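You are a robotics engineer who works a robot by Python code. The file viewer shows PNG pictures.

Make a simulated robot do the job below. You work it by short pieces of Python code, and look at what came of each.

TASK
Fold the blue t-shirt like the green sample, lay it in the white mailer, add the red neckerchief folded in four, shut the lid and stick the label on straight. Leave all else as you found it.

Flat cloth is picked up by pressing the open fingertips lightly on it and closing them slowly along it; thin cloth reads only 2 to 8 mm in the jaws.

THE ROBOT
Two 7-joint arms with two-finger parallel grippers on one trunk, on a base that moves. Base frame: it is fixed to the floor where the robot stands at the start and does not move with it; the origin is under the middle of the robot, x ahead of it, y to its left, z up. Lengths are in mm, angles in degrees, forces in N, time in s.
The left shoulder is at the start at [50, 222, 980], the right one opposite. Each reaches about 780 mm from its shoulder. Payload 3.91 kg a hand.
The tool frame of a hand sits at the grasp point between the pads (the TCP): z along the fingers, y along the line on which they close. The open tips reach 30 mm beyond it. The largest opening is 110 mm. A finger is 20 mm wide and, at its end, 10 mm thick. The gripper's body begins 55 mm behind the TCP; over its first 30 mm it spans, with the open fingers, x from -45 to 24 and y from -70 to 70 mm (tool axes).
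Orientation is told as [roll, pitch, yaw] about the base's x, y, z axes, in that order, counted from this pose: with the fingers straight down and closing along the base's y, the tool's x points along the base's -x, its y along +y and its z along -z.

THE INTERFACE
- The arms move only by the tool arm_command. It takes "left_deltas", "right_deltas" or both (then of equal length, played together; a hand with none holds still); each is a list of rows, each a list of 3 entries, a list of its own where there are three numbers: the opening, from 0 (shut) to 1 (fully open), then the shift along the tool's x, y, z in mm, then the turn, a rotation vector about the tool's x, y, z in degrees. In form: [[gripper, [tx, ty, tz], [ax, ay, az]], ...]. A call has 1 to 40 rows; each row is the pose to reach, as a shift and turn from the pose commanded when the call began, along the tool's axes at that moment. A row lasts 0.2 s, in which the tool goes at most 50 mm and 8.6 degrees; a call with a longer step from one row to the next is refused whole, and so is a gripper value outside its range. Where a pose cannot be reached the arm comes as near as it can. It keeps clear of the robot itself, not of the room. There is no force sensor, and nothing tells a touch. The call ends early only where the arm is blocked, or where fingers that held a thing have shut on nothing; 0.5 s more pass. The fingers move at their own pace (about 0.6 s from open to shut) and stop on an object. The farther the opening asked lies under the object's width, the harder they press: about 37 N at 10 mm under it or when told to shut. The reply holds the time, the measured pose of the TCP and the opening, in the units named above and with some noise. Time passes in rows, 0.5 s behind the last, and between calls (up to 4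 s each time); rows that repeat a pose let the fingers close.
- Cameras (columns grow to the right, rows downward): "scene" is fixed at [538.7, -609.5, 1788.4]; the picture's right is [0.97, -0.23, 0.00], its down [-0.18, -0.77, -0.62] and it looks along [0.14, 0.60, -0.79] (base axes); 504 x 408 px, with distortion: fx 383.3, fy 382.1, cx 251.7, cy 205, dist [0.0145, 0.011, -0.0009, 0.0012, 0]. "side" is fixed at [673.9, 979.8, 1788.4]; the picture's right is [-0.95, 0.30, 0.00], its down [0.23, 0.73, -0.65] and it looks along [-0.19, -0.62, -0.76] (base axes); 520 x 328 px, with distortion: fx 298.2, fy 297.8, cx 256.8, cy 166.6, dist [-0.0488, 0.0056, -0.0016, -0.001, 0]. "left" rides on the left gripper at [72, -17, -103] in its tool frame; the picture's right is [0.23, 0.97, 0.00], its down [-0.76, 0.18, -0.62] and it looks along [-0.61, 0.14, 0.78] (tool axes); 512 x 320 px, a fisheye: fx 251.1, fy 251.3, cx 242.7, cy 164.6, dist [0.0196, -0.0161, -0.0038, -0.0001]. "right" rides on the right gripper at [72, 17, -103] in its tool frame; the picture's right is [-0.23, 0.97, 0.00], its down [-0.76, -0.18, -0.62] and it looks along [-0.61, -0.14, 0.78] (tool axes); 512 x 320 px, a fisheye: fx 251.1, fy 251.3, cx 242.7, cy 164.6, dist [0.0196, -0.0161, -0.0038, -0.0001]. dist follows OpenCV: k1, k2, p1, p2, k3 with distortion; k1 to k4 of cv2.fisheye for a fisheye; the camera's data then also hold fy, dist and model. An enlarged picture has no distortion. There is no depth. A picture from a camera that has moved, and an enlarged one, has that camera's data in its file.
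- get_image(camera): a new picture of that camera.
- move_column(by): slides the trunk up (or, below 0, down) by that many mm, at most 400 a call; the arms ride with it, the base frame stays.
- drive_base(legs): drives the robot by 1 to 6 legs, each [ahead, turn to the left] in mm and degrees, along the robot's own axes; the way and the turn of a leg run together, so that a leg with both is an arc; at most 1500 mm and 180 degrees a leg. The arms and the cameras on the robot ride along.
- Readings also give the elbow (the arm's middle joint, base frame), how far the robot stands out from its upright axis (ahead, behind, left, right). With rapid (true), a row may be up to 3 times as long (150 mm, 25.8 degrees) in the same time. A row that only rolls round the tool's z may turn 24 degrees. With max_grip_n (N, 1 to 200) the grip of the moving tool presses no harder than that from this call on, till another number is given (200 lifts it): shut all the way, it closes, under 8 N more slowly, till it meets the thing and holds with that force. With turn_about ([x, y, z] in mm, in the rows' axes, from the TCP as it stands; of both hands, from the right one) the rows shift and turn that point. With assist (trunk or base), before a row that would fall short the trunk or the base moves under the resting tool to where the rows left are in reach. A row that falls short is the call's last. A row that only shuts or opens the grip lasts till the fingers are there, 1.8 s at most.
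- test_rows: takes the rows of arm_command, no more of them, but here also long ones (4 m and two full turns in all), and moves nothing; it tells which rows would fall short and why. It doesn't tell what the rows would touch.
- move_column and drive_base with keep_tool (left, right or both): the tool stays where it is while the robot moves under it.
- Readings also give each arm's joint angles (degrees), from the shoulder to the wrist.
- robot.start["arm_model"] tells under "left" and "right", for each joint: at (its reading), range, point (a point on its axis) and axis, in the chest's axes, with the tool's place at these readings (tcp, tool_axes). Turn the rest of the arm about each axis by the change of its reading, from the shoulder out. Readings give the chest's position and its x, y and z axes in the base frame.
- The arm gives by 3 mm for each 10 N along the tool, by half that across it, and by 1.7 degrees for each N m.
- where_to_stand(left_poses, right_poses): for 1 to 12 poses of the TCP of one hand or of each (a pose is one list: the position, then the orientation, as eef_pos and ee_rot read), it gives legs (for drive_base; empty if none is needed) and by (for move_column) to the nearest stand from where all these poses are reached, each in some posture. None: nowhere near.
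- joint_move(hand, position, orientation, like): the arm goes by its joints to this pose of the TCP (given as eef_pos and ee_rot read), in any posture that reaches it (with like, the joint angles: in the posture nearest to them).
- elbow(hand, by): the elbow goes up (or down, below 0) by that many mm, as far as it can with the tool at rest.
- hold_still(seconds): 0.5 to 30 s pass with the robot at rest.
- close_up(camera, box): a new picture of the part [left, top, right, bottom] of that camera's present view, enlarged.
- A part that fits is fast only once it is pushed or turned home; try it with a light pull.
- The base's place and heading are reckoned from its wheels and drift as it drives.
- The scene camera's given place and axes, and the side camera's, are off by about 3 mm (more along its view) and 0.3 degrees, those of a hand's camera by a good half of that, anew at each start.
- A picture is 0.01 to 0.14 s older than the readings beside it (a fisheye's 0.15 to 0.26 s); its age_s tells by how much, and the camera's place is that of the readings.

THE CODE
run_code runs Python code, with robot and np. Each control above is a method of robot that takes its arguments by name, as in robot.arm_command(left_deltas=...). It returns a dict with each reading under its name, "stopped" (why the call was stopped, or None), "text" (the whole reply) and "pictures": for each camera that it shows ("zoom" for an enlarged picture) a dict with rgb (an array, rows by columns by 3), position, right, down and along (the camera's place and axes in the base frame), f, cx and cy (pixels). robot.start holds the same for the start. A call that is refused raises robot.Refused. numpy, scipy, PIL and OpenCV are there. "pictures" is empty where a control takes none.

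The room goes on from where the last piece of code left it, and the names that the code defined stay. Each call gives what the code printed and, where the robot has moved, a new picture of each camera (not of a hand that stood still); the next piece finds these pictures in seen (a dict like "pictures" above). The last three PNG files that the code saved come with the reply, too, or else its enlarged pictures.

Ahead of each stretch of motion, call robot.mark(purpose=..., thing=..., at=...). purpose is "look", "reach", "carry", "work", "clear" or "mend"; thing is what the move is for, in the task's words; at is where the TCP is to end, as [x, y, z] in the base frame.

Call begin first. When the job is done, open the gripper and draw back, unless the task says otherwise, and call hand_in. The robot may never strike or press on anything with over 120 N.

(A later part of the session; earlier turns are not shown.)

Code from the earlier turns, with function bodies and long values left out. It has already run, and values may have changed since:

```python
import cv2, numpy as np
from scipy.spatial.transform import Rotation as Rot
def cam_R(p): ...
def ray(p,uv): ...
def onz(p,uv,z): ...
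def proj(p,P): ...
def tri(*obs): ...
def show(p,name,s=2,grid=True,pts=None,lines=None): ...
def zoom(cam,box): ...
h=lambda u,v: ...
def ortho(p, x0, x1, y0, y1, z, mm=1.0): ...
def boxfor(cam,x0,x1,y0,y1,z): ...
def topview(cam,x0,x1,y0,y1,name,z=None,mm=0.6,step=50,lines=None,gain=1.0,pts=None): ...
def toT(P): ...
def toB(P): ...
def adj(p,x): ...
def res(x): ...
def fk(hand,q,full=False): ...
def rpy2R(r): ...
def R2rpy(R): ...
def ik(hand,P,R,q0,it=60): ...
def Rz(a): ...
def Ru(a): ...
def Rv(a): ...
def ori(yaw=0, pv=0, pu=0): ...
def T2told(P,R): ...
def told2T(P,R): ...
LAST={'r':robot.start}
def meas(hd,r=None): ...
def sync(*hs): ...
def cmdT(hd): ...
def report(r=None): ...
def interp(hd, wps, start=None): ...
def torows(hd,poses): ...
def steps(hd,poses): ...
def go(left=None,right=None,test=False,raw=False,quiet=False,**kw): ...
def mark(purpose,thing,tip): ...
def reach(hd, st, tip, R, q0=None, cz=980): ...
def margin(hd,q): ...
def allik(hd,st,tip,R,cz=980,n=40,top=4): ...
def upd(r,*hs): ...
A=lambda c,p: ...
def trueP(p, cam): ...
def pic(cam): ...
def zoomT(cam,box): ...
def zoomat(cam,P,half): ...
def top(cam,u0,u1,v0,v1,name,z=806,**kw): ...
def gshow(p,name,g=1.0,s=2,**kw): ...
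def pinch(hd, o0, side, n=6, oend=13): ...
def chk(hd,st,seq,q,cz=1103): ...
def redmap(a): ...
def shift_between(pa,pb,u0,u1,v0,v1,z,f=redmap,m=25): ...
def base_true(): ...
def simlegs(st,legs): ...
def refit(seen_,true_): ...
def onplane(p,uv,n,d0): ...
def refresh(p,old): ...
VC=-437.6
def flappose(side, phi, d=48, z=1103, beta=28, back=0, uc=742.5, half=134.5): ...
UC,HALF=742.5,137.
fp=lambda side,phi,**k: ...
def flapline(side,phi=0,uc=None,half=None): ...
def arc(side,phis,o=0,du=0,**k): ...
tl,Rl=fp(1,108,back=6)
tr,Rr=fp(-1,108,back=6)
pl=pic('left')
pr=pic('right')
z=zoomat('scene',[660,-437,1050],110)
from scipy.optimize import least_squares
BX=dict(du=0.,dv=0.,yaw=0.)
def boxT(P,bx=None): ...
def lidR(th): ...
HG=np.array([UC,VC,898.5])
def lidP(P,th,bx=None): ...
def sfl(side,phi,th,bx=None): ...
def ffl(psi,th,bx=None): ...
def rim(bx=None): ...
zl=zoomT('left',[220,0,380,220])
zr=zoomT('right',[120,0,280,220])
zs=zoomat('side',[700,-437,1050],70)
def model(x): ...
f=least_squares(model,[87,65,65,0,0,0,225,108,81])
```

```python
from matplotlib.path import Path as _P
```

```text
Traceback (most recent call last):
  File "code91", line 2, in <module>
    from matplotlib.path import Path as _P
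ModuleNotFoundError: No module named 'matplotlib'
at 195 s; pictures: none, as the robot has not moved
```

```python
import cv2
BX.update(du=-3.0,dv=-3.0,yaw=0.8)
def gpts(tip,R,o):
    parts={}
    for sg,nm in((1,'f+'),(-1,'f-')):
        L=[]
        for b in[0,7,14,20,28,40,55,70,85]:
            th=10 if b<20 else 15+(b-20)*0.1
            for x in(-10,0,10):
                for y in(0,th): L.append([x,sg*(o/2+y),-b])
        parts[nm]=np.array(L)
    parts['body']=np.array([[x,y,-b] for x in np.linspace(-45,24,6) for y in np.linspace(-70,70,11) for b in(85,100,115)]+[[45*np.cos(a)-5,45*np.sin(a),-b] for a in np.linspace(0,6.28,12) for b in(140,170,200,235)])
    parts['cam']=np.array([[72+x,y,-133+z] for x in(-20,0,20) for y in(-37,0,37) for z in(-25,0,15)])
    return {k:np.array(tip)+v@R.T for k,v in parts.items()}
def pdist(Q,L):
    L=np.array(L);o=L[0];n=np.zeros(3)
    for i in range(len(L)-1): n+=np.cross(L[i]-o,L[i+1]-o)
    n/=np.linalg.norm(n);a=L[1]-o;a-=n*(a@n);a/=np.linalg.norm(a);b=np.cross(n,a)
    poly=np.c_[(L-o)@a,(L-o)@b].astype(np.float32)
    din=np.array([max(0,-cv2.pointPolygonTest(poly,(float((q-o)@a),float((q-o)@b)),True)) for q in Q])
    return np.hypot(din,(Q-o)@n)
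def lidpanel(th,bx=None): return lidP([HG+[0,HALF,0],HG+[0,HALF,254.5],HG+[0,-HALF,254.5],HG+[0,-HALF,0],HG+[0,HALF,0]],th,bx)
def walls(bx=None):
    r=rim(bx);return [np.array([r[i],r[i+1],r[i+1]-[0,0,95],r[i]-[0,0,95],r[i]]) for i in range(4)]
def clear(tip,R,o,th,phl,phr,psi,lim=25):
    pan={'lid':lidpanel(th),'L':sfl(1,phl,th),'R':sfl(-1,phr,th),'F':ffl(psi,th)}
    for i,w in enumerate(walls()): pan['w'+'brfl'[i]]=w
    out={}
    for k,Q in gpts(tip,R,o).items():
        for n,L in pan.items():
            d=pdist(Q,L).min()
            if d<lim: out[k+':'+n]=round(float(d),1)
    return out
def lidaxes(th):
    A=Rz(BX['yaw'])@lidR(th);return A@[0,0,1.],A@[-1.,0,0],A@[0,1.,0]   # s,d,v
def tippts(o,which):
    ys={'both':[-(o/2+10),o/2+10],'+':[o/2,o/2+10],'-':[-o/2,-o/2-10]}[which]
    return np.array([[x,y,0] for x in(-10,10) for y in ys])
def place(R,o,which,C,n,gap=1.5):
    # tip position so that the fingertip touches the plane (C, outward normal n); the finger's centre lies over C
    Q=tippts(o,which)@R.T;c=Q.mean(0);dep=-((Q-c)@n).min()
    return C+n*(dep+gap)-c
def sideC(side,phi,th,d,s):
    e=Rz(side*phi)@np.array([0,side,0.]);n=Rz(side*phi)@np.array([1.,0,0])
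    C=lidP([HG+[0,side*HALF,s]+e*d],th)[0];return C,Rz(BX['yaw'])@lidR(th)@n
def cageR(th,al,ga):
    s,d,w=lidaxes(th);al=np.radians(al);ga=np.radians(ga)
    z=np.cos(ga)*(np.cos(al)*w+np.sin(al)*d)-np.sin(ga)*s;y=-(-np.sin(al)*w+np.cos(al)*d)
    return np.c_[np.cross(y,z),y,z]
print(cageR(88,0,45).round(2),ori(-90,0,45).round(2),cageR(40,30,30).round(2))
print([ (j['range']) for j in robot.start['arm_model']['right']['joints']] if 'joints' in robot.start['arm_model']['right'] else robot.start['arm_model']['right'].keys())
print(LAST['r']['text'][:1500])
```

```text
[[-0.   1.   0. ]
 [ 0.7  0.   0.7]
 [ 0.7  0.  -0.7]] [[-0.   1.   0. ]
 [ 0.7  0.   0.7]
 [ 0.7  0.  -0.7]] [[-0.8  0.6  0.1]
 [ 0.4  0.5  0.8]
 [ 0.4  0.7 -0.7]]
dict_keys(['at', 'range', 'point', 'axis', 'slides', 'tcp', 'tool_axes'])
clock: 194.6
left_eef_pos: [781.8, -11.2, 1136.1]
left_ee_rot: [-0.1, -28.2, 41.5]
left_gripper_width: 84.5
left_joint angles: [104.0, 5.2, -92.4, 92.7, 76.8, -96.1, 105.4]
left_elbow: [575.0, 182.0, 1308.0]
right_eef_pos: [877.2, -224.4, 1136.5]
right_ee_rot: [-0.1, -28.2, 5.6]
right_gripper_width: 85.6
right_joint angles: [116.9, 58.4, -108.2, 117.5, 77.2, -80.5, 75.9]
right_elbow: [713.0, -512.0, 1308.9]
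left joints allow a turn about the tool's z of: [270.0, -70.0]
right joints allow a turn about the tool's z of: [100.0, -250.0]
trunk travel left (down, up): [-478.0, 4.0]
robot x, y, heading: [345.8, -155.7, 22.0]
stands out: [500.0, 290.0, 290.0, 530.0]
chest position: [346.5, -157.5, 1236.2]
chest axes: [[0.9268, 0.3755, 0.0], [-0.3755, 0.9268, 0.0], [0.0, 0.0, 1.0]]
at 195 s; pictures: none, as the robot has not moved
```

```python
from scipy.spatial.transform import Slerp
def mix(Ra,Rb,f): return Slerp([0,1],Rot.from_matrix(np.array([Ra,Rb])))([f]).as_matrix()[0]
RL=ori(-45,0,-48);RR=cageR(88,0,45)
Rl0=cmdT('left')[1];Rr0=cmdT('right')[1]
print([np.degrees(Rot.from_matrix(a@b.T).magnitude()) for a,b in((RL,Rl0),(RR,Rr0))])
wl=[(2,[678,-312,1142],mix(Rl0,RL,.18),70),(3,[684,-275,1158],mix(Rl0,RL,.5),25),(5,[712,-238,1150],RL,0)]
wr=[(2,[681,-563,1142],mix(Rr0,RR,.18),70),(3,[692,-605,1156],mix(Rr0,RR,.5),60),(5,[738,-640,1150],RR,70)]
for hd,w in(('left',wl),('right',wr)):
    for P,R,o in interp(hd,w):
        t=P+30*R[:,2];print(hd,t.round(),round(o),clear(t,R,o,88,70,72,0,18),clear(t,R,o,89,40,40,0,12))
go(left=wl,right=wr,test=True)
st=base_true()
ql=np.array(LAST['r']['left_joint angles']);qr=np.array(LAST['r']['right_joint angles'])
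ql=chk('left',st,[(np.array(w[1]),w[2]) for w in wl],ql,1236);qr=chk('right',st,[(np.array(w[1]),w[2]) for w in wr],qr,1236)
def sidepath(th,phi,f):
    C,n=sideC(1,phi,th,55,200);Rl=RL;tl=place(Rl,0,'both',C,n)
    C,n=sideC(-1,phi,th,52,195);Rr=cageR(th,30*f,45-15*f);tr=place(Rr,70,'-',C,n)
    return tl,Rl,tr,Rr
for th,phi,f in[(88,60,0),(88,96,0),(70,96,.3),(55,96,.65),(40,96,1),(25,96,1),(20,96,1)]:
    tl,Rl,tr,Rr=sidepath(th,phi,f)
    ql=chk('left',st,[(tl,Rl)],ql,1236);print('   ',clear(tl,Rl,0,th,phi,phi,0))
    qr=chk('right',st,[(tr,Rr)],qr,1236);print('   ',clear(tr,Rr,70,th,phi,phi,0))
```

```text
[np.float64(77.70585436187933), np.float64(97.46732861802325)]
left [ 683. -315. 1128.] 78 {'f+:L': 1.3} {}
left [ 678. -312. 1142.] 70 {'f+:L': 12.5} {}
left [ 679. -303. 1150.] 55 {'f+:L': 17.9} {}
left [ 681. -288. 1156.] 40 {} {}
left [ 684. -275. 1158.] 25 {} {}
left [ 687. -266. 1158.] 20 {} {}
left [ 692. -257. 1157.] 15 {} {}
left [ 698. -250. 1156.] 10 {} {}
left [ 705. -243. 1154.] 5 {} {}
left [ 712. -238. 1150.] 0 {} {}
right [ 685. -560. 1129.] 78 {'f-:R': 5.2, 'body:F': 9.7} {}
right [ 681. -563. 1142.] 70 {'f-:R': 17.5, 'body:F': 11.7} {}
right [ 683. -573. 1149.] 67 {'f+:lid': 16.8, 'f+:F': 15.7, 'body:F': 15.9} {}
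right [ 687. -591. 1154.] 63 {'f+:lid': 14.0, 'f+:R': 17.7, 'f+:F': 8.2} {}
right [ 692. -605. 1156.] 60 {'f+:lid': 16.4, 'f+:F': 12.9} {}
right [ 698. -614. 1156.] 62 {'f+:F': 15.5} {}
right [ 706. -623. 1156.] 64 {} {}
right [ 715. -630. 1155.] 66 {} {}
right [ 726. -636. 1153.] 68 {} {}
right [ 738. -640. 1150.] 70 {} {}
{'left': (np.float64(23.7), np.float64(8.3)), 'right': (np.float64(23.1), np.float64(10.4))} 10
every row is in reach
left [ 678 -312 1142] [104.  14. -86. 102.  78. -91.  97.] 0.1 [ 564.  -13. 1311.]
left [ 684 -275 1158] [ 97.  33. -76. 110.  84. -77.  68.] 0.1 [ 540.   82. 1271.]
left [ 712 -238 1150] [ 80.  41. -65.  91. 114. -72.   4.] 0.0 [ 518.  118. 1205.]
right [ 681 -563 1142] [ 120.   60. -105.  110.   94.  -85.   78.] 0.3 [ 407. -753. 1316.]
right [ 692 -605 1156] [ 118.   61. -104.   87.  114.  -90.   77.] 0.0 [ 406. -756. 1307.]
right [ 738 -640 1150] [ 103.   52. -101.   45.  141.  -99.   85.] 0.1 [ 455. -730. 1277.]
left [ 687.3 -266.7 1096.9] [ 75.  41. -68.  99. 108. -63.   7.] 0.1 [ 513.  119. 1182.]
    {'f+:L': 9.0, 'f-:L': 1.5}
right [ 735.1 -610.6 1093.4] [  97.   56. -100.   57.  141.  -89.   86.] 0.2 [ 444. -742. 1255.]
    {'f-:R': 1.5}
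left [ 674.7 -297.5 1096.4] [ 76.  38. -70. 101. 105. -61.  13.] 0.0 [ 523.  104. 1182.]
    {'f+:L': 5.4, 'f-:L': 1.5}
right [ 722.  -579.6 1092.9] [  98.   59. -101.   68.  140.  -83.   92.] 0.0 [ 431. -751. 1256.]
    {'f+:lid': 22.3, 'f+:R': 22.4, 'f-:R': 1.5}
left [ 616.6 -298.  1067.3] [ 72.  44. -73. 115.  98. -54.  21.] 0.1 [ 503.  128. 1172.]
    {'f+:L': 5.6, 'f-:L': 1.5}
right [ 662.3 -574.2 1077.2] [ 94.  75. -98.  90. 140. -71.  74.] 0.0 [ 356. -787. 1241.]
    {'f+:lid': 20.4, 'f+:R': 22.4, 'f-:R': 1.5}
left [ 577.  -298.3 1030.3] [ 68.  47. -77. 123.  89. -49.  26.] 0.1 [ 488.  139. 1157.]
    {'f+:L': 5.8, 'f-:L': 1.5, 'body:F': 19.0}
right [ 617.2 -567.5 1049.7] [ 90.  83. -99. 100. 140. -67.  54.] 0.0 [ 317. -797. 1233.]
    {'f+:lid': 16.1, 'f+:R': 24.3, 'f-:R': 1.5}
left [ 548.4 -298.5  984.2] [ 62.  48. -82. 127.  79. -44.  29.] 0.1 [ 474.  144. 1137.]
    {'f+:L': 6.0, 'f-:L': 1.5}
right [ 580.3 -561.  1010.1] [  85.   88. -101.  108.  136.  -60.   35.] 0.0 [ 291. -800. 1229.]
    {'f+:lid': 9.8, 'f-:R': 1.5}
left [ 532.6 -298.6  932.3] [ 55.  48. -86. 125.  71. -38.  28.] 0.1 [ 462.  143. 1114.]
    {'f+:L': 6.3, 'f-:L': 1.5}
right [ 556.9 -561.3  964.6] [  78.   94. -108.  114.  141.  -43.    9.] 0.1 [ 254. -801. 1231.]
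    {'f+:lid': 9.8, 'f-:R': 1.5}
left [ 530.4 -298.6  914.3] [ 53.  47. -87. 123.  70. -37.  26.] 0.0 [ 459.  141. 1106.]
    {'f+:L': 6.4, 'f+:wl': 8.2, 'f-:L': 1.5, 'f-:wl': 12.6}
right [ 551.8 -561.4  948.3] [  77.   95. -111.  114.  147.  -38.   -3.] 0.2 [ 251. -800. 1230.]
    {'f+:lid': 9.8, 'f-:R': 1.5, 'f-:wr': 15.0}
at 195 s; pictures: scene, side
```

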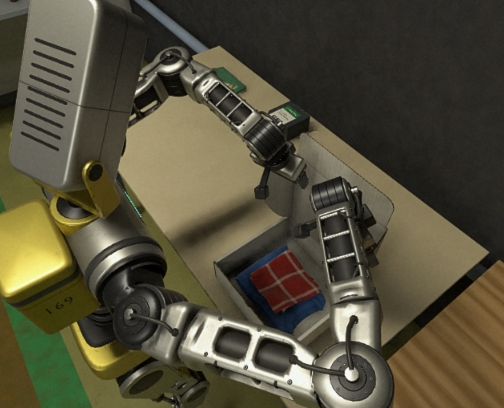

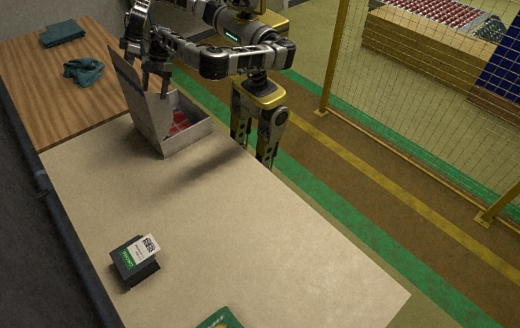

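```python
wl=[(2,[678,-312,1142],mix(Rl0,RL,.15),70),(3,[684,-275,1158],mix(Rl0,RL,.42),30),(7,[712,-238,1150],RL,0)]
wr=[(2,[678,-566,1142],mix(Rr0,RR,.14),64),(3,[684,-612,1156],mix(Rr0,RR,.40),52),(7,[738,-640,1150],RR,70)]
for P,R,o in interp('right',wr)[:7]:
    t=P+30*R[:,2];print(t.round(),round(o),clear(t,R,o,88,70,72,0,18))
print(steps('right',interp('right',wr)))
mark('reach','side flaps of the lid',[712,-238,1150])
go(left=wl,right=wr)
pl=pic('left');pr=pic('right')
gshow(pl,'l.png',1.2,lines=[sfl(1,a,89) for a in(40,55,70)]+[rim()])
gshow(pr,'r.png',1.2,lines=[sfl(-1,a,89) for a in(40,55,70)]+[rim()])
z=zoomat('scene',[660,-437,1050],110); gshow(z,'s.png',1.0,s=2,lines=[sfl(1,55,89),sfl(-1,55,89),rim(),ffl(0,89)])
```

```text
[ 683. -561. 1129.] 74 {'f-:R': 6.0, 'body:F': 14.2}
[ 678. -566. 1142.] 64 {'body:F': 15.0}
[ 679. -579. 1149.] 60 {}
[ 681. -598. 1154.] 56 {}
[ 684. -612. 1156.] 52 {}
[ 688. -619. 1156.] 55 {}
[ 693. -625. 1156.] 57 {}
(np.float64(23.8), np.float64(8.4))
left T [ 711.  -215.8 1171.8] tip [ 711.1 -238.2 1151.9] err [-1.  -0.1  1.7] 0.4 w 28.2 q [ 81.  42. -66.  92. 115. -71.   3.] elb [ 546.  125. 1210.]
right T [ 737.7 -661.6 1171.9] tip [ 738.1 -640.3 1150.7] err [ 0.1 -0.4  0.7] 0.2 w 69.8 q [ 102.   52. -100.   45.  140. -100.   86.] elb [ 498. -727. 1276.]
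t 197.5 stopped None base [ 258.9 -277.1] -0.7 chest z 1237.0
at 198 s; pictures: scene, right, left, side, l.png, r.png, s.png
```

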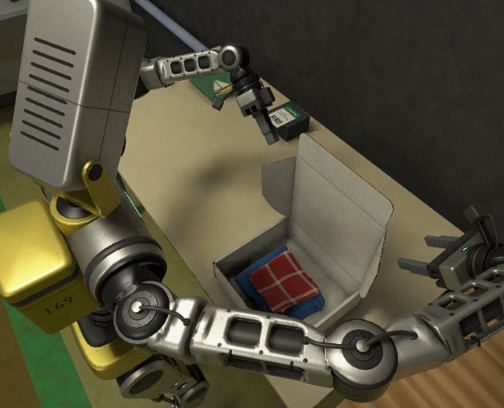

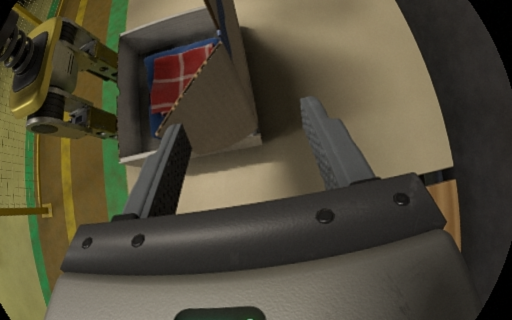

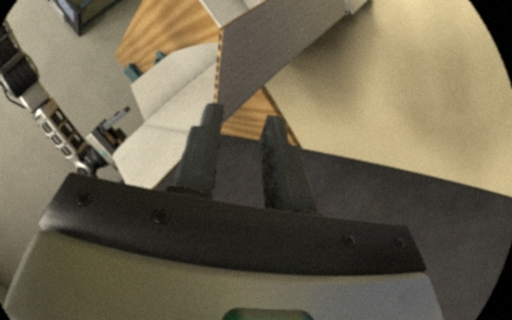

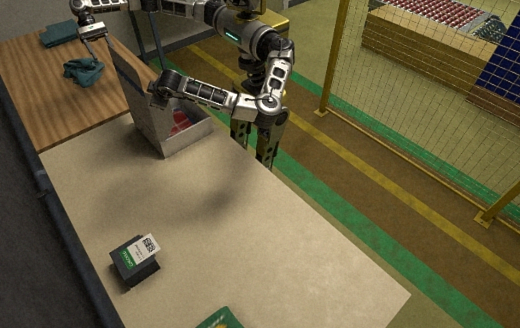

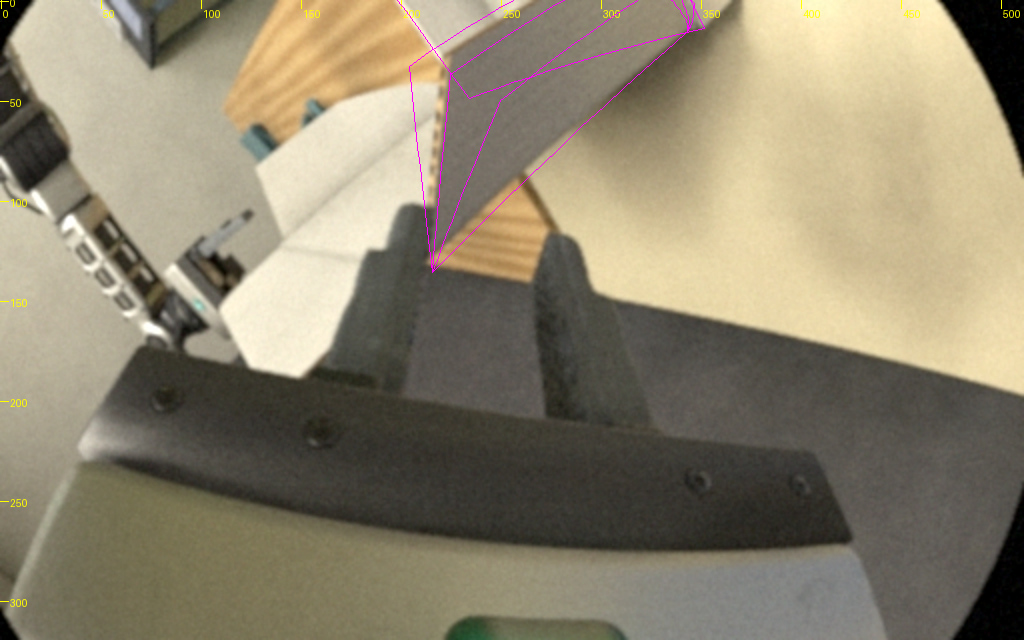

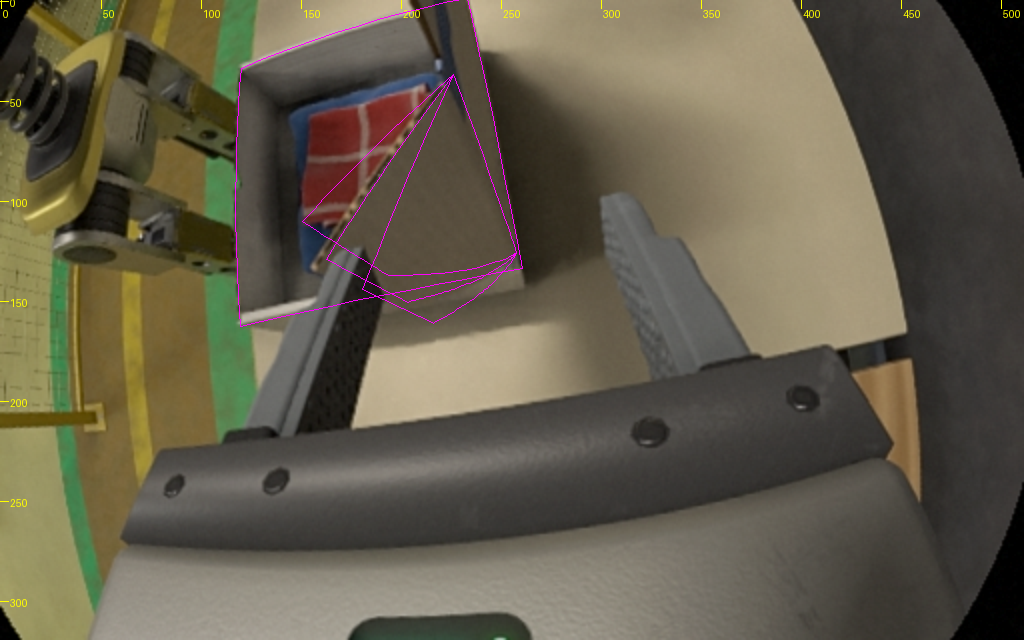

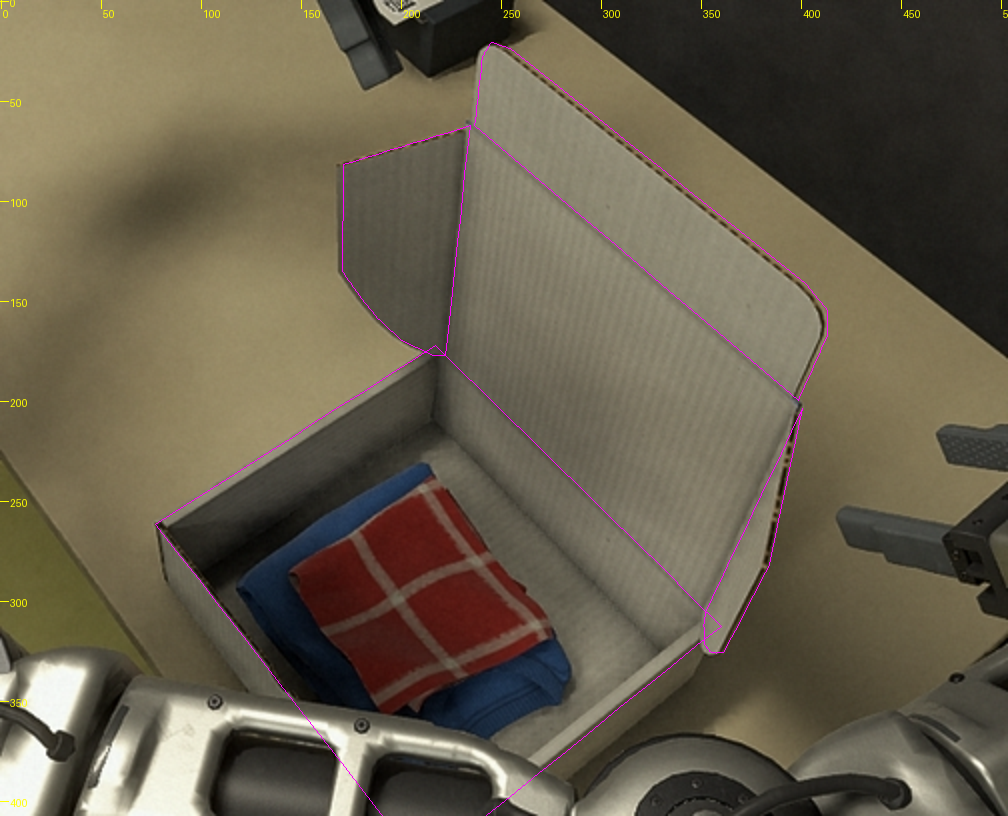

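```python
zr=zoomT('right',[105,0,285,180]);gshow(zr,'r.png',1.4,s=2,lines=[rim(),sfl(-1,55,88)])
zl=zoomT('left',[190,0,390,150]);gshow(zl,'l.png',1.3,s=2,lines=[rim(),sfl(1,55,88)])
print(robot.get_image(camera='left')['text'][:400])
```

```text
taken
at 199 s; pictures: r.png, l.png
```

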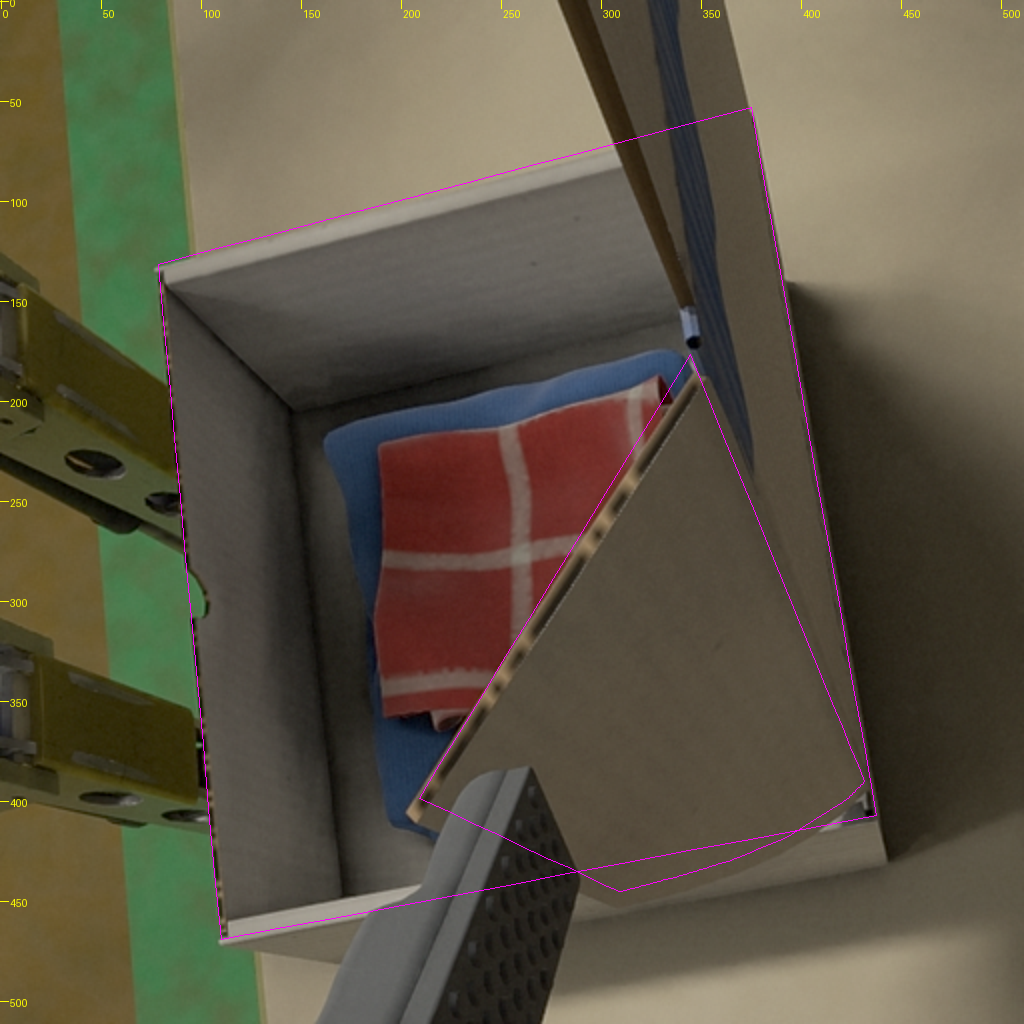

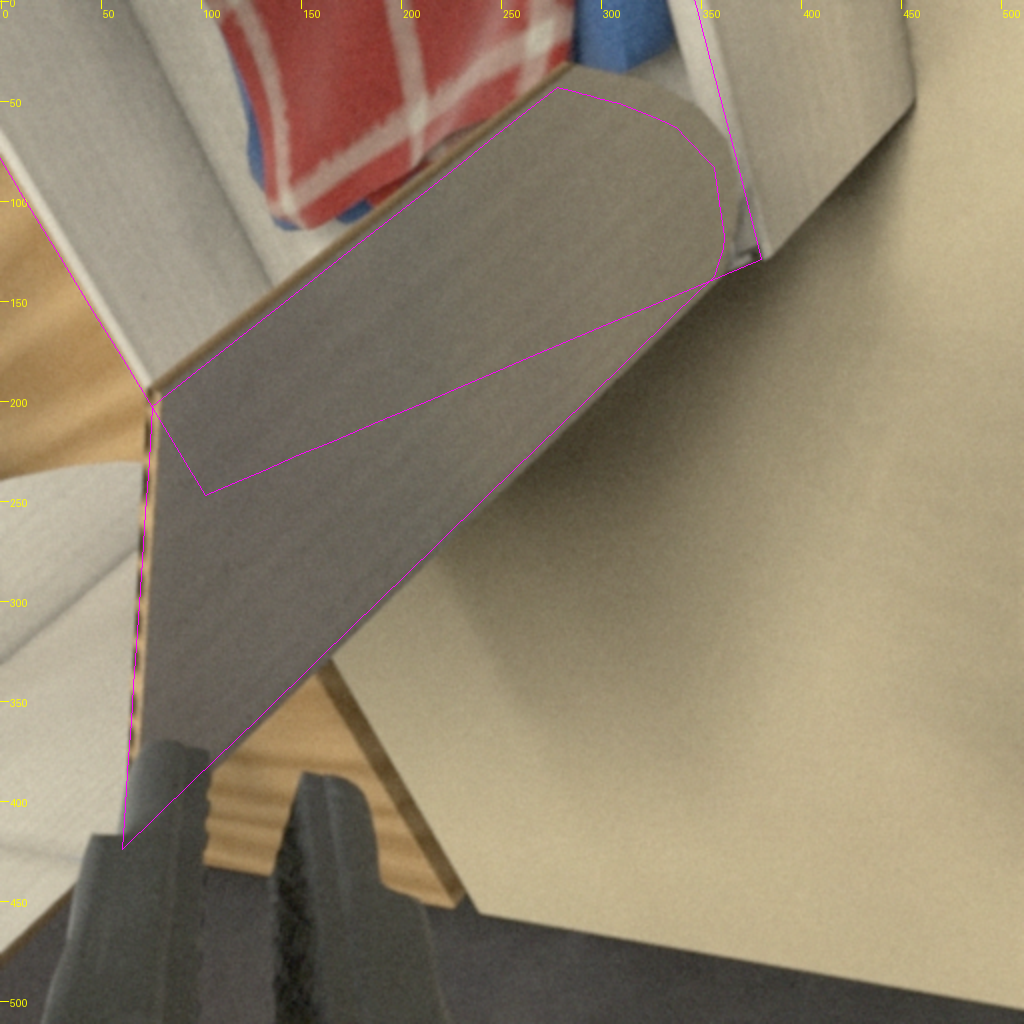

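```python
BX.update(du=-3.0,dv=-3.5,yaw=0.8)
def sidepath(th,phi,f,gap=1.5):
    C,n=sideC(1,phi,th,56,200);Rl=RL;tl=place(Rl,0,'both',C,n,gap)
    C,n=sideC(-1,phi,th,53,195);Rr=cageR(th,30*f,45-15*f);tr=place(Rr,70,'-',C,n,gap)
    return tl,Rl,tr,Rr
seq=[(3,88,52,0,14),(1,88,58,0,1.5),(2,88,80,0,1.5),(2,87,99,0,1.5),(3,72,99,.3,1.5)]
wl=[];wr=[]
for n,th,phi,f,g in seq:
    tl,Rl,tr,Rr=sidepath(th,phi,f,g);wl.append((n,tl,Rl,0));wr.append((n,tr,Rr,70))
for hd,w in(('left',wl),('right',wr)):
    for P,R,o in interp(hd,w)[:4]:
        t=P+30*R[:,2];print(hd,t.round(),round(o),clear(t,R,o,88,55,55,0,18))
    print(steps(hd,interp(hd,w)))
mark('work','lid of the mailer',wl[-1][1])
go(left=wl,right=wr,max_grip_n=200)
def look(th,phl,phr,psi,cams=('left','right'),g=1.3):
    L=[rim(),sfl(1,phl,th),sfl(-1,phr,th),ffl(psi,th)]
    robot.get_image(camera='scene')
    z=zoomat('scene',[610,-437,1000],100); gshow(z,'s.png',1.1,s=2,lines=L)
    for c in cams: gshow(pic(c),c[0]+'.png',g,lines=L)
look(72,97,97,0)
```

```text
left [ 710. -240. 1123.] 0 {}
left [ 706. -244. 1105.] 0 {}
left [ 700. -251. 1097.] 0 {'f-:L': 17.5}
left [ 688. -265. 1097.] 0 {'f+:L': 6.3, 'f-:L': 1.2}
(np.float64(27.1), np.float64(0.0))
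right [ 745. -638. 1121.] 70 {}
right [ 747. -633. 1101.] 70 {}
right [ 747. -627. 1094.] 70 {'f-:R': 16.7}
right [ 736. -613. 1093.] 70 {'f-:R': 1.3}
(np.float64(29.7), np.float64(5.9))
left T [ 620.3 -278.8 1092.6] tip [ 620.4 -301.2 1072.7] err [-1.2  0.4  1.5] 0.4 w 0.6 q [ 74.  43. -74. 115.  99. -54.  21.] elb [ 535.  131. 1177.]
right T [ 665.4 -594.7 1101.1] tip [ 667.6 -572.3 1081.3] err [ 0.2 -0.3  1.9] 0.5 w 69.8 q [ 94.  73. -97.  88. 139. -74.  77.] elb [ 411. -781. 1242.]
t 201.3 stopped None base [ 258.9 -277.1] -0.7 chest z 1236.9
at 201 s; pictures: scene, right, left, side, s.png, l.png, r.png
```

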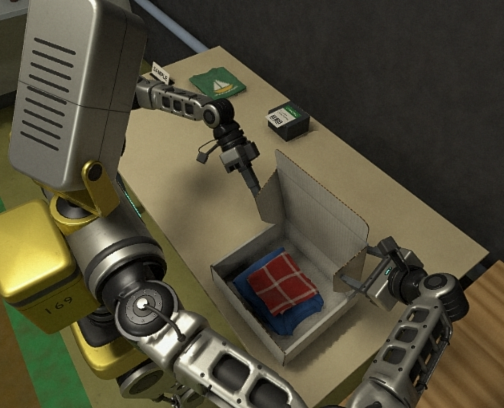

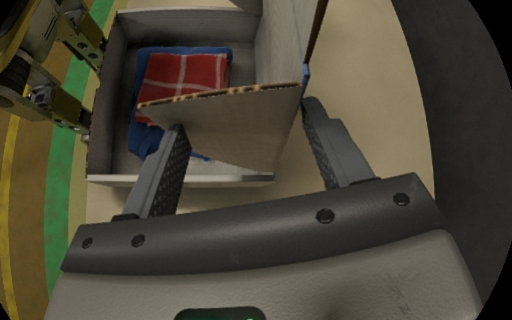

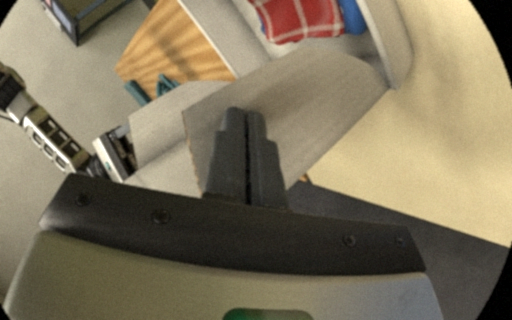

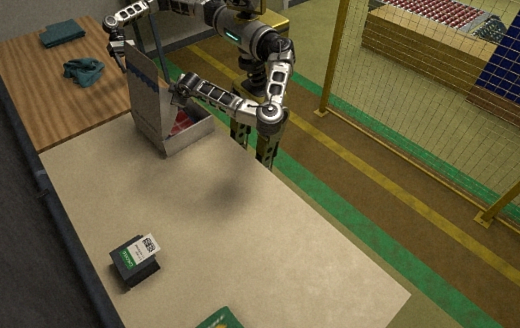

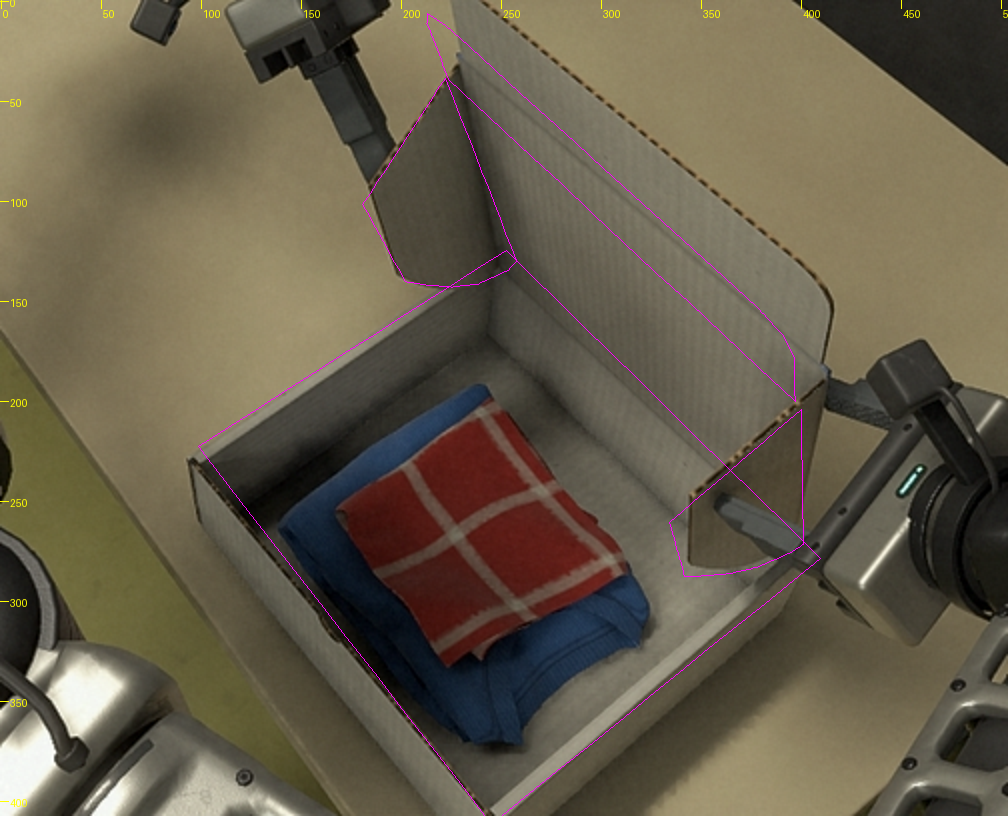

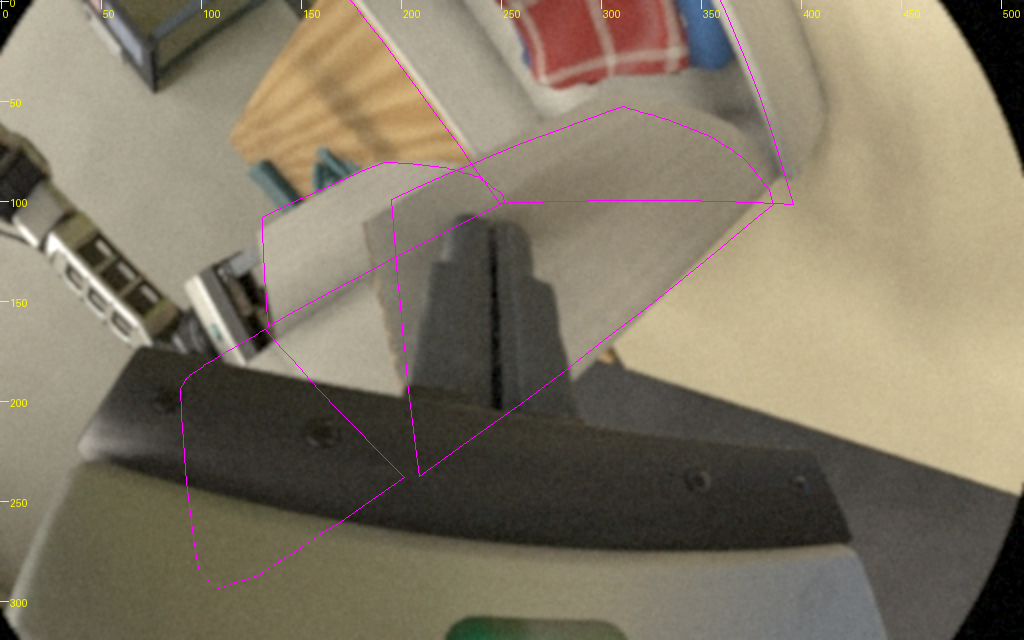

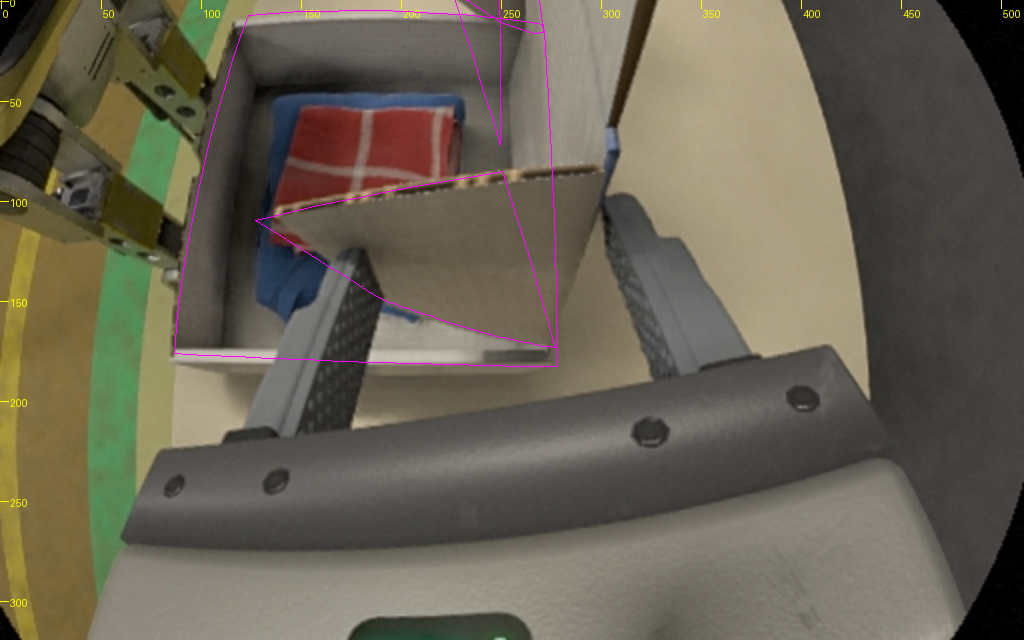

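```python
zr=zoomT('right',[75,0,325,200]);gshow(zr,'r.png',1.4,s=2)
zs=zoomat('side',[640,-400,980],62);gshow(zs,'l.png',1.2,s=2)
zc=zoomat('scene',[620,-437,1010],115);gshow(zc,'s.png',1.2,s=2)
```

```text
at 201 s; pictures: r.png, l.png, s.png
```

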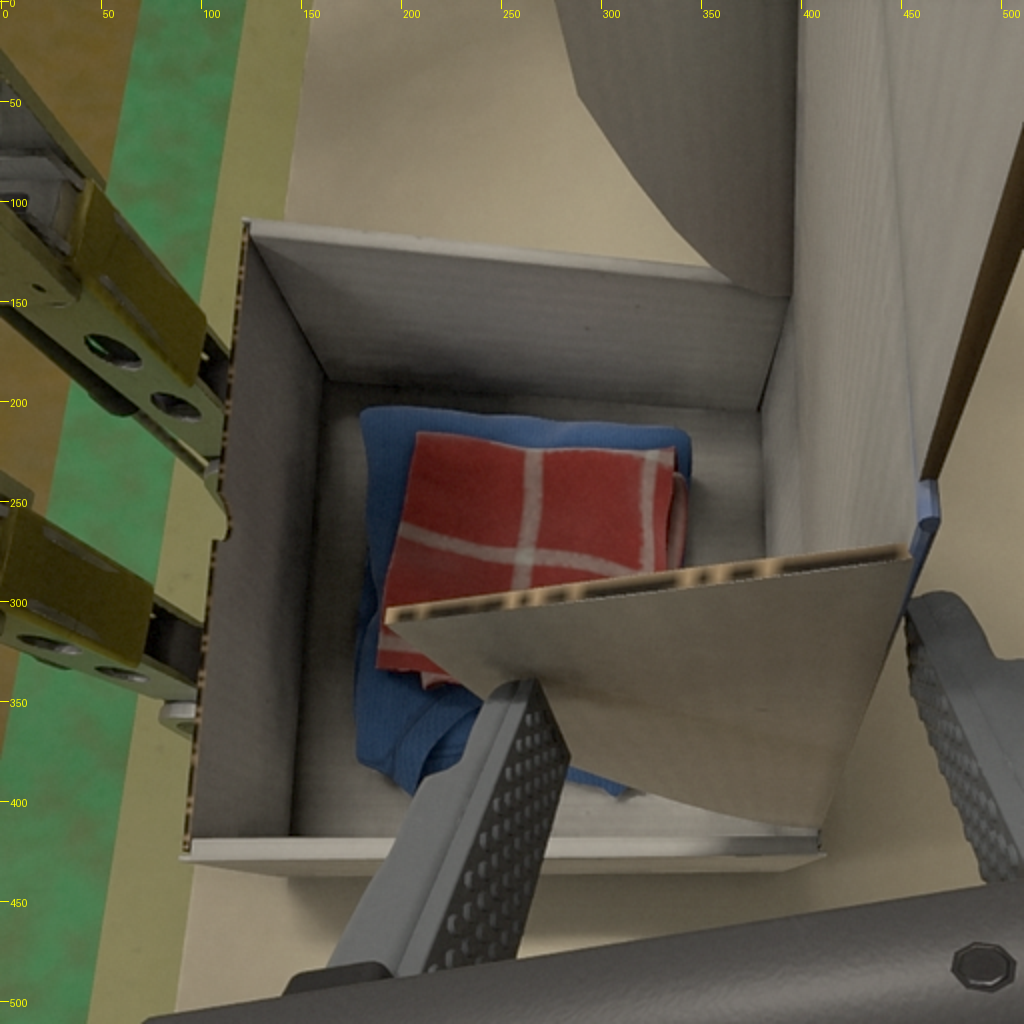

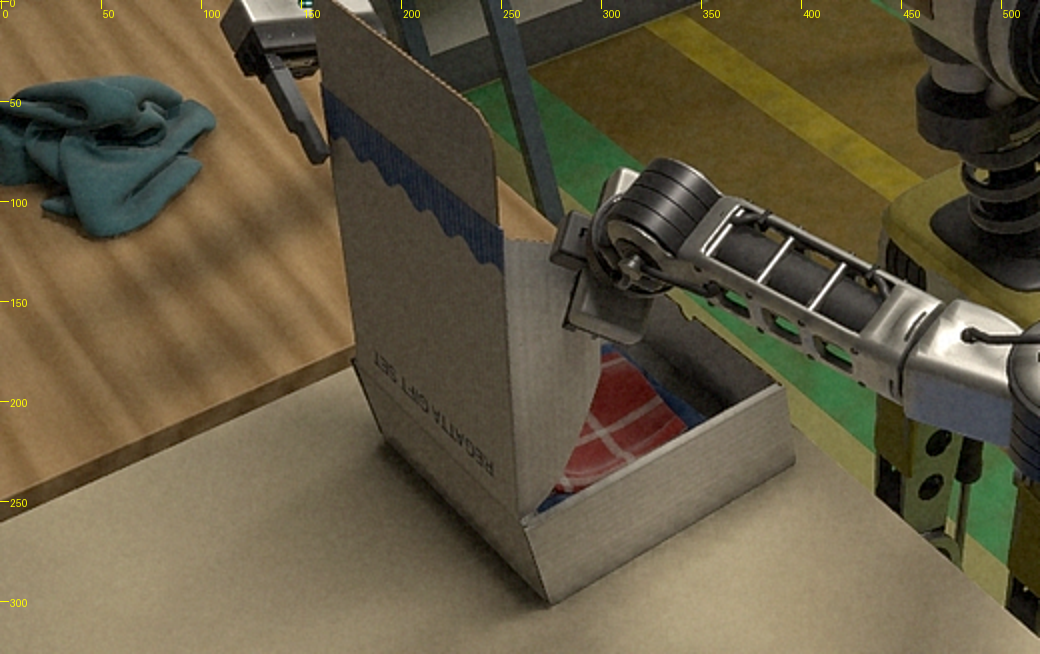

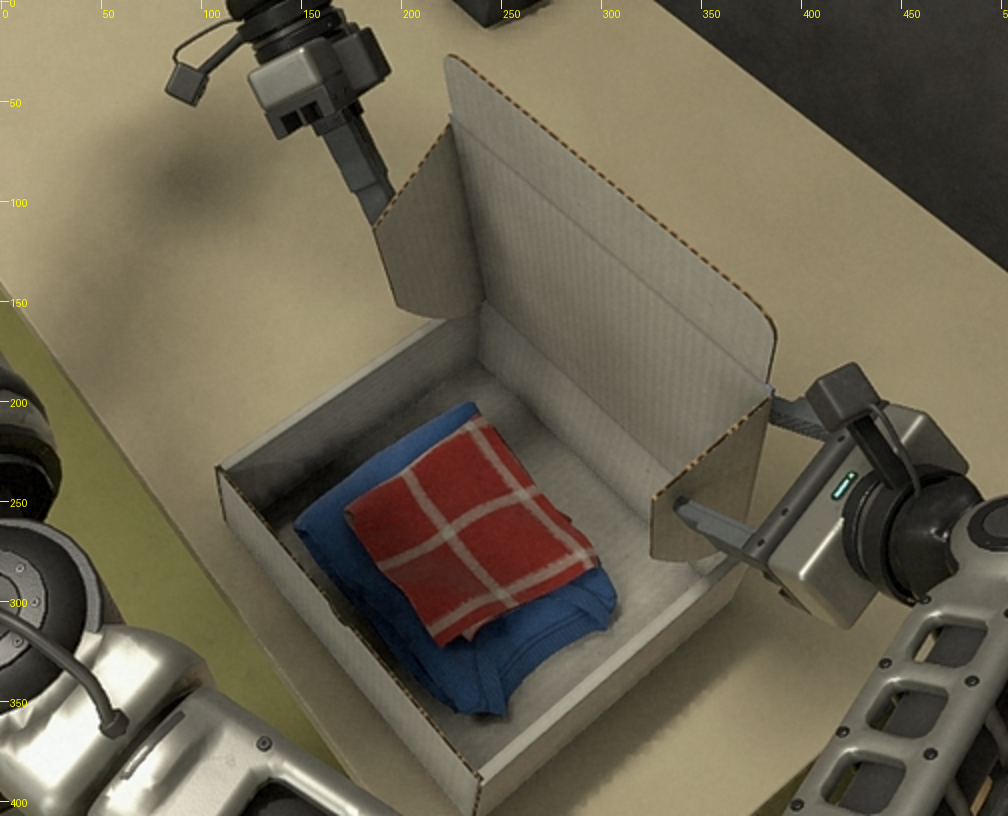

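```python
def keypts(th,phl,phr,psi,bx):
    r=rim(bx);K={'BL':r[0],'BR':r[1],'FR':r[2],'FL':r[3]}
    for nm,side,ph_ in(('L',1,phl),('R',-1,phr)):
        o=np.array([UC,VC+side*HALF,898.5]);e=Rz(side*ph_)@np.array([0,side,0.])
        for k,(d,s) in{'c':(83,218),'k':(83,105),'t':(0,249),'h':(0,0)}.items(): K[nm+k]=lidP([o+e*d+[0,0,s]],th,bx)[0]
        K[nm+'e']=lidP([o+[0,0,254.5]],th,bx)[0]
    F=ffl(psi,th,bx);K['Fl']=F[2];K['Fr']=F[5]
    return K
def fitbox(obs,x0,free=(0,1,2,3,4,5,6),prior=.02):
    x0=np.array(x0,float);free=list(free)
    def full(y): x=x0.copy();x[free]=y;return x
    def res(y):
        x=full(y);K=keypts(x[0],x[1],x[2],x[3],dict(du=x[4],dv=x[5],yaw=x[6]));r=[]
        for p,ob in obs:
            for k,uv in ob.items():
                dist=np.linalg.norm(K[k]-np.array(p['position']));r.append((proj(p,K[k])[0]-h(*uv))*dist/p['f'])
        return np.r_[np.concatenate(r),prior*(y-x0[free])]
    f=least_squares(res,x0[free]);x=full(f.x);print('th,phl,phr,psi,du,dv,yaw',x.round(1),'res mm',f.fun[:-len(free)].round(1));return x
obR={'FL':(243,218),'FR':(181,857),'BR':(826,855),'Rc':(386,615),'Rt':(908,551),'Lk':(579,95)}
obS={'FL':(216,467),'FR':(481,783),'Lc':(374,231),'Lk':(397,305),'Rc':(652,500),'Rk':(651,557),'Le':(451,115),'Re':(772,389)}
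x=fitbox([(zr,obR)],[80,97,97,0,-12,-3,1]);x=fitbox([(zc,obS)],[80,97,97,0,-12,-3,1]);x=fitbox([(zr,obR),(zc,obS)],[80,97,97,0,-12,-3,1])
BX.update(du=x[4],dv=x[5],yaw=x[6])
def lidco(P,th):
    s,d,v=lidaxes(th);o=lidP([HG],th)[0];P=np.array(P)-o;return np.round(np.c_[P@s,P@d,P@v],1)
for hd,o,which in(('left',0,['both']),('right',70,['-','+'])):
    P,R=meas(hd);t=P+30*R[:,2];print(hd,clear(t,R,o,x[0],x[1],x[2],x[3]))
    for w in which: print(lidco(t+tippts(o,w)@R.T,x[0]))
```

```text
th,phl,phr,psi,du,dv,yaw [ 76.9  94.3  96.6  -0.  -11.   -5.2   2.8] res mm [ 0.2 -0.3 -0.8  1.4 -0.4 -1.1  1.4  0.2 -1.2 -0.3  0.8 -0.1]
th,phl,phr,psi,du,dv,yaw [76.9 96.6 96.5 -0.  -7.2 -1.7  2.6] res mm [-0.6 -2.2  0.7  2.4 -1.2 -1.5  1.4  1.1  0.5 -1.2  0.9  0.1 -1.4 -0.6 -0.4  1. ]
th,phl,phr,psi,du,dv,yaw [ 77.3  95.7  96.9  -0.  -10.2  -3.8   2.7] res mm [ 2.2 -2.   0.2 -0.6  0.1 -2.2  3.5 -1.9  1.2 -1.6  3.4  0.1 -2.   1.1 -0.1  6.3 -2.2 -0.6 -0.2  2.6  0.6  0.3  0.3  2.2 -1.3  1.   0.4  2.9]
left {'f+:L': 2.9, 'f-:L': 0.8}
[[203.5  62.8 129.8]
 [190.   50.9 138.6]
 [196.1  78.5 139.9]
 [182.6  66.5 148.6]]
right {'f+:lid': 4.0, 'f+:R': 4.8, 'f-:R': 2.7}
[[ 183.4   62.1 -144.9]
 [ 182.5   72.  -146.2]
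 [ 198.2   65.2 -131.8]
 [ 197.3   75.  -133.1]]
[[ 189.6   -7.  -135.7]
 [ 190.5  -16.9 -134.4]
 [ 204.4   -4.  -122.6]
 [ 205.3  -13.8 -121.3]]
at 201 s; pictures: none, as the robot has not moved
```

```python
K=keypts(x[0],x[1],x[2],0,BX)
a=zoomat('left',K['Lh'],30);gshow(a,'l.png',1.0,s=2)
b=zoomat('right',K['Rh']+[-15,0,0],30);gshow(b,'r.png',1.2,s=2)
c=zoomat('side',K['Lh']+[-15,0,10],22);gshow(c,'s.png',1.2,s=2)
```

```text
at 201 s; pictures: l.png, r.png, s.png
```

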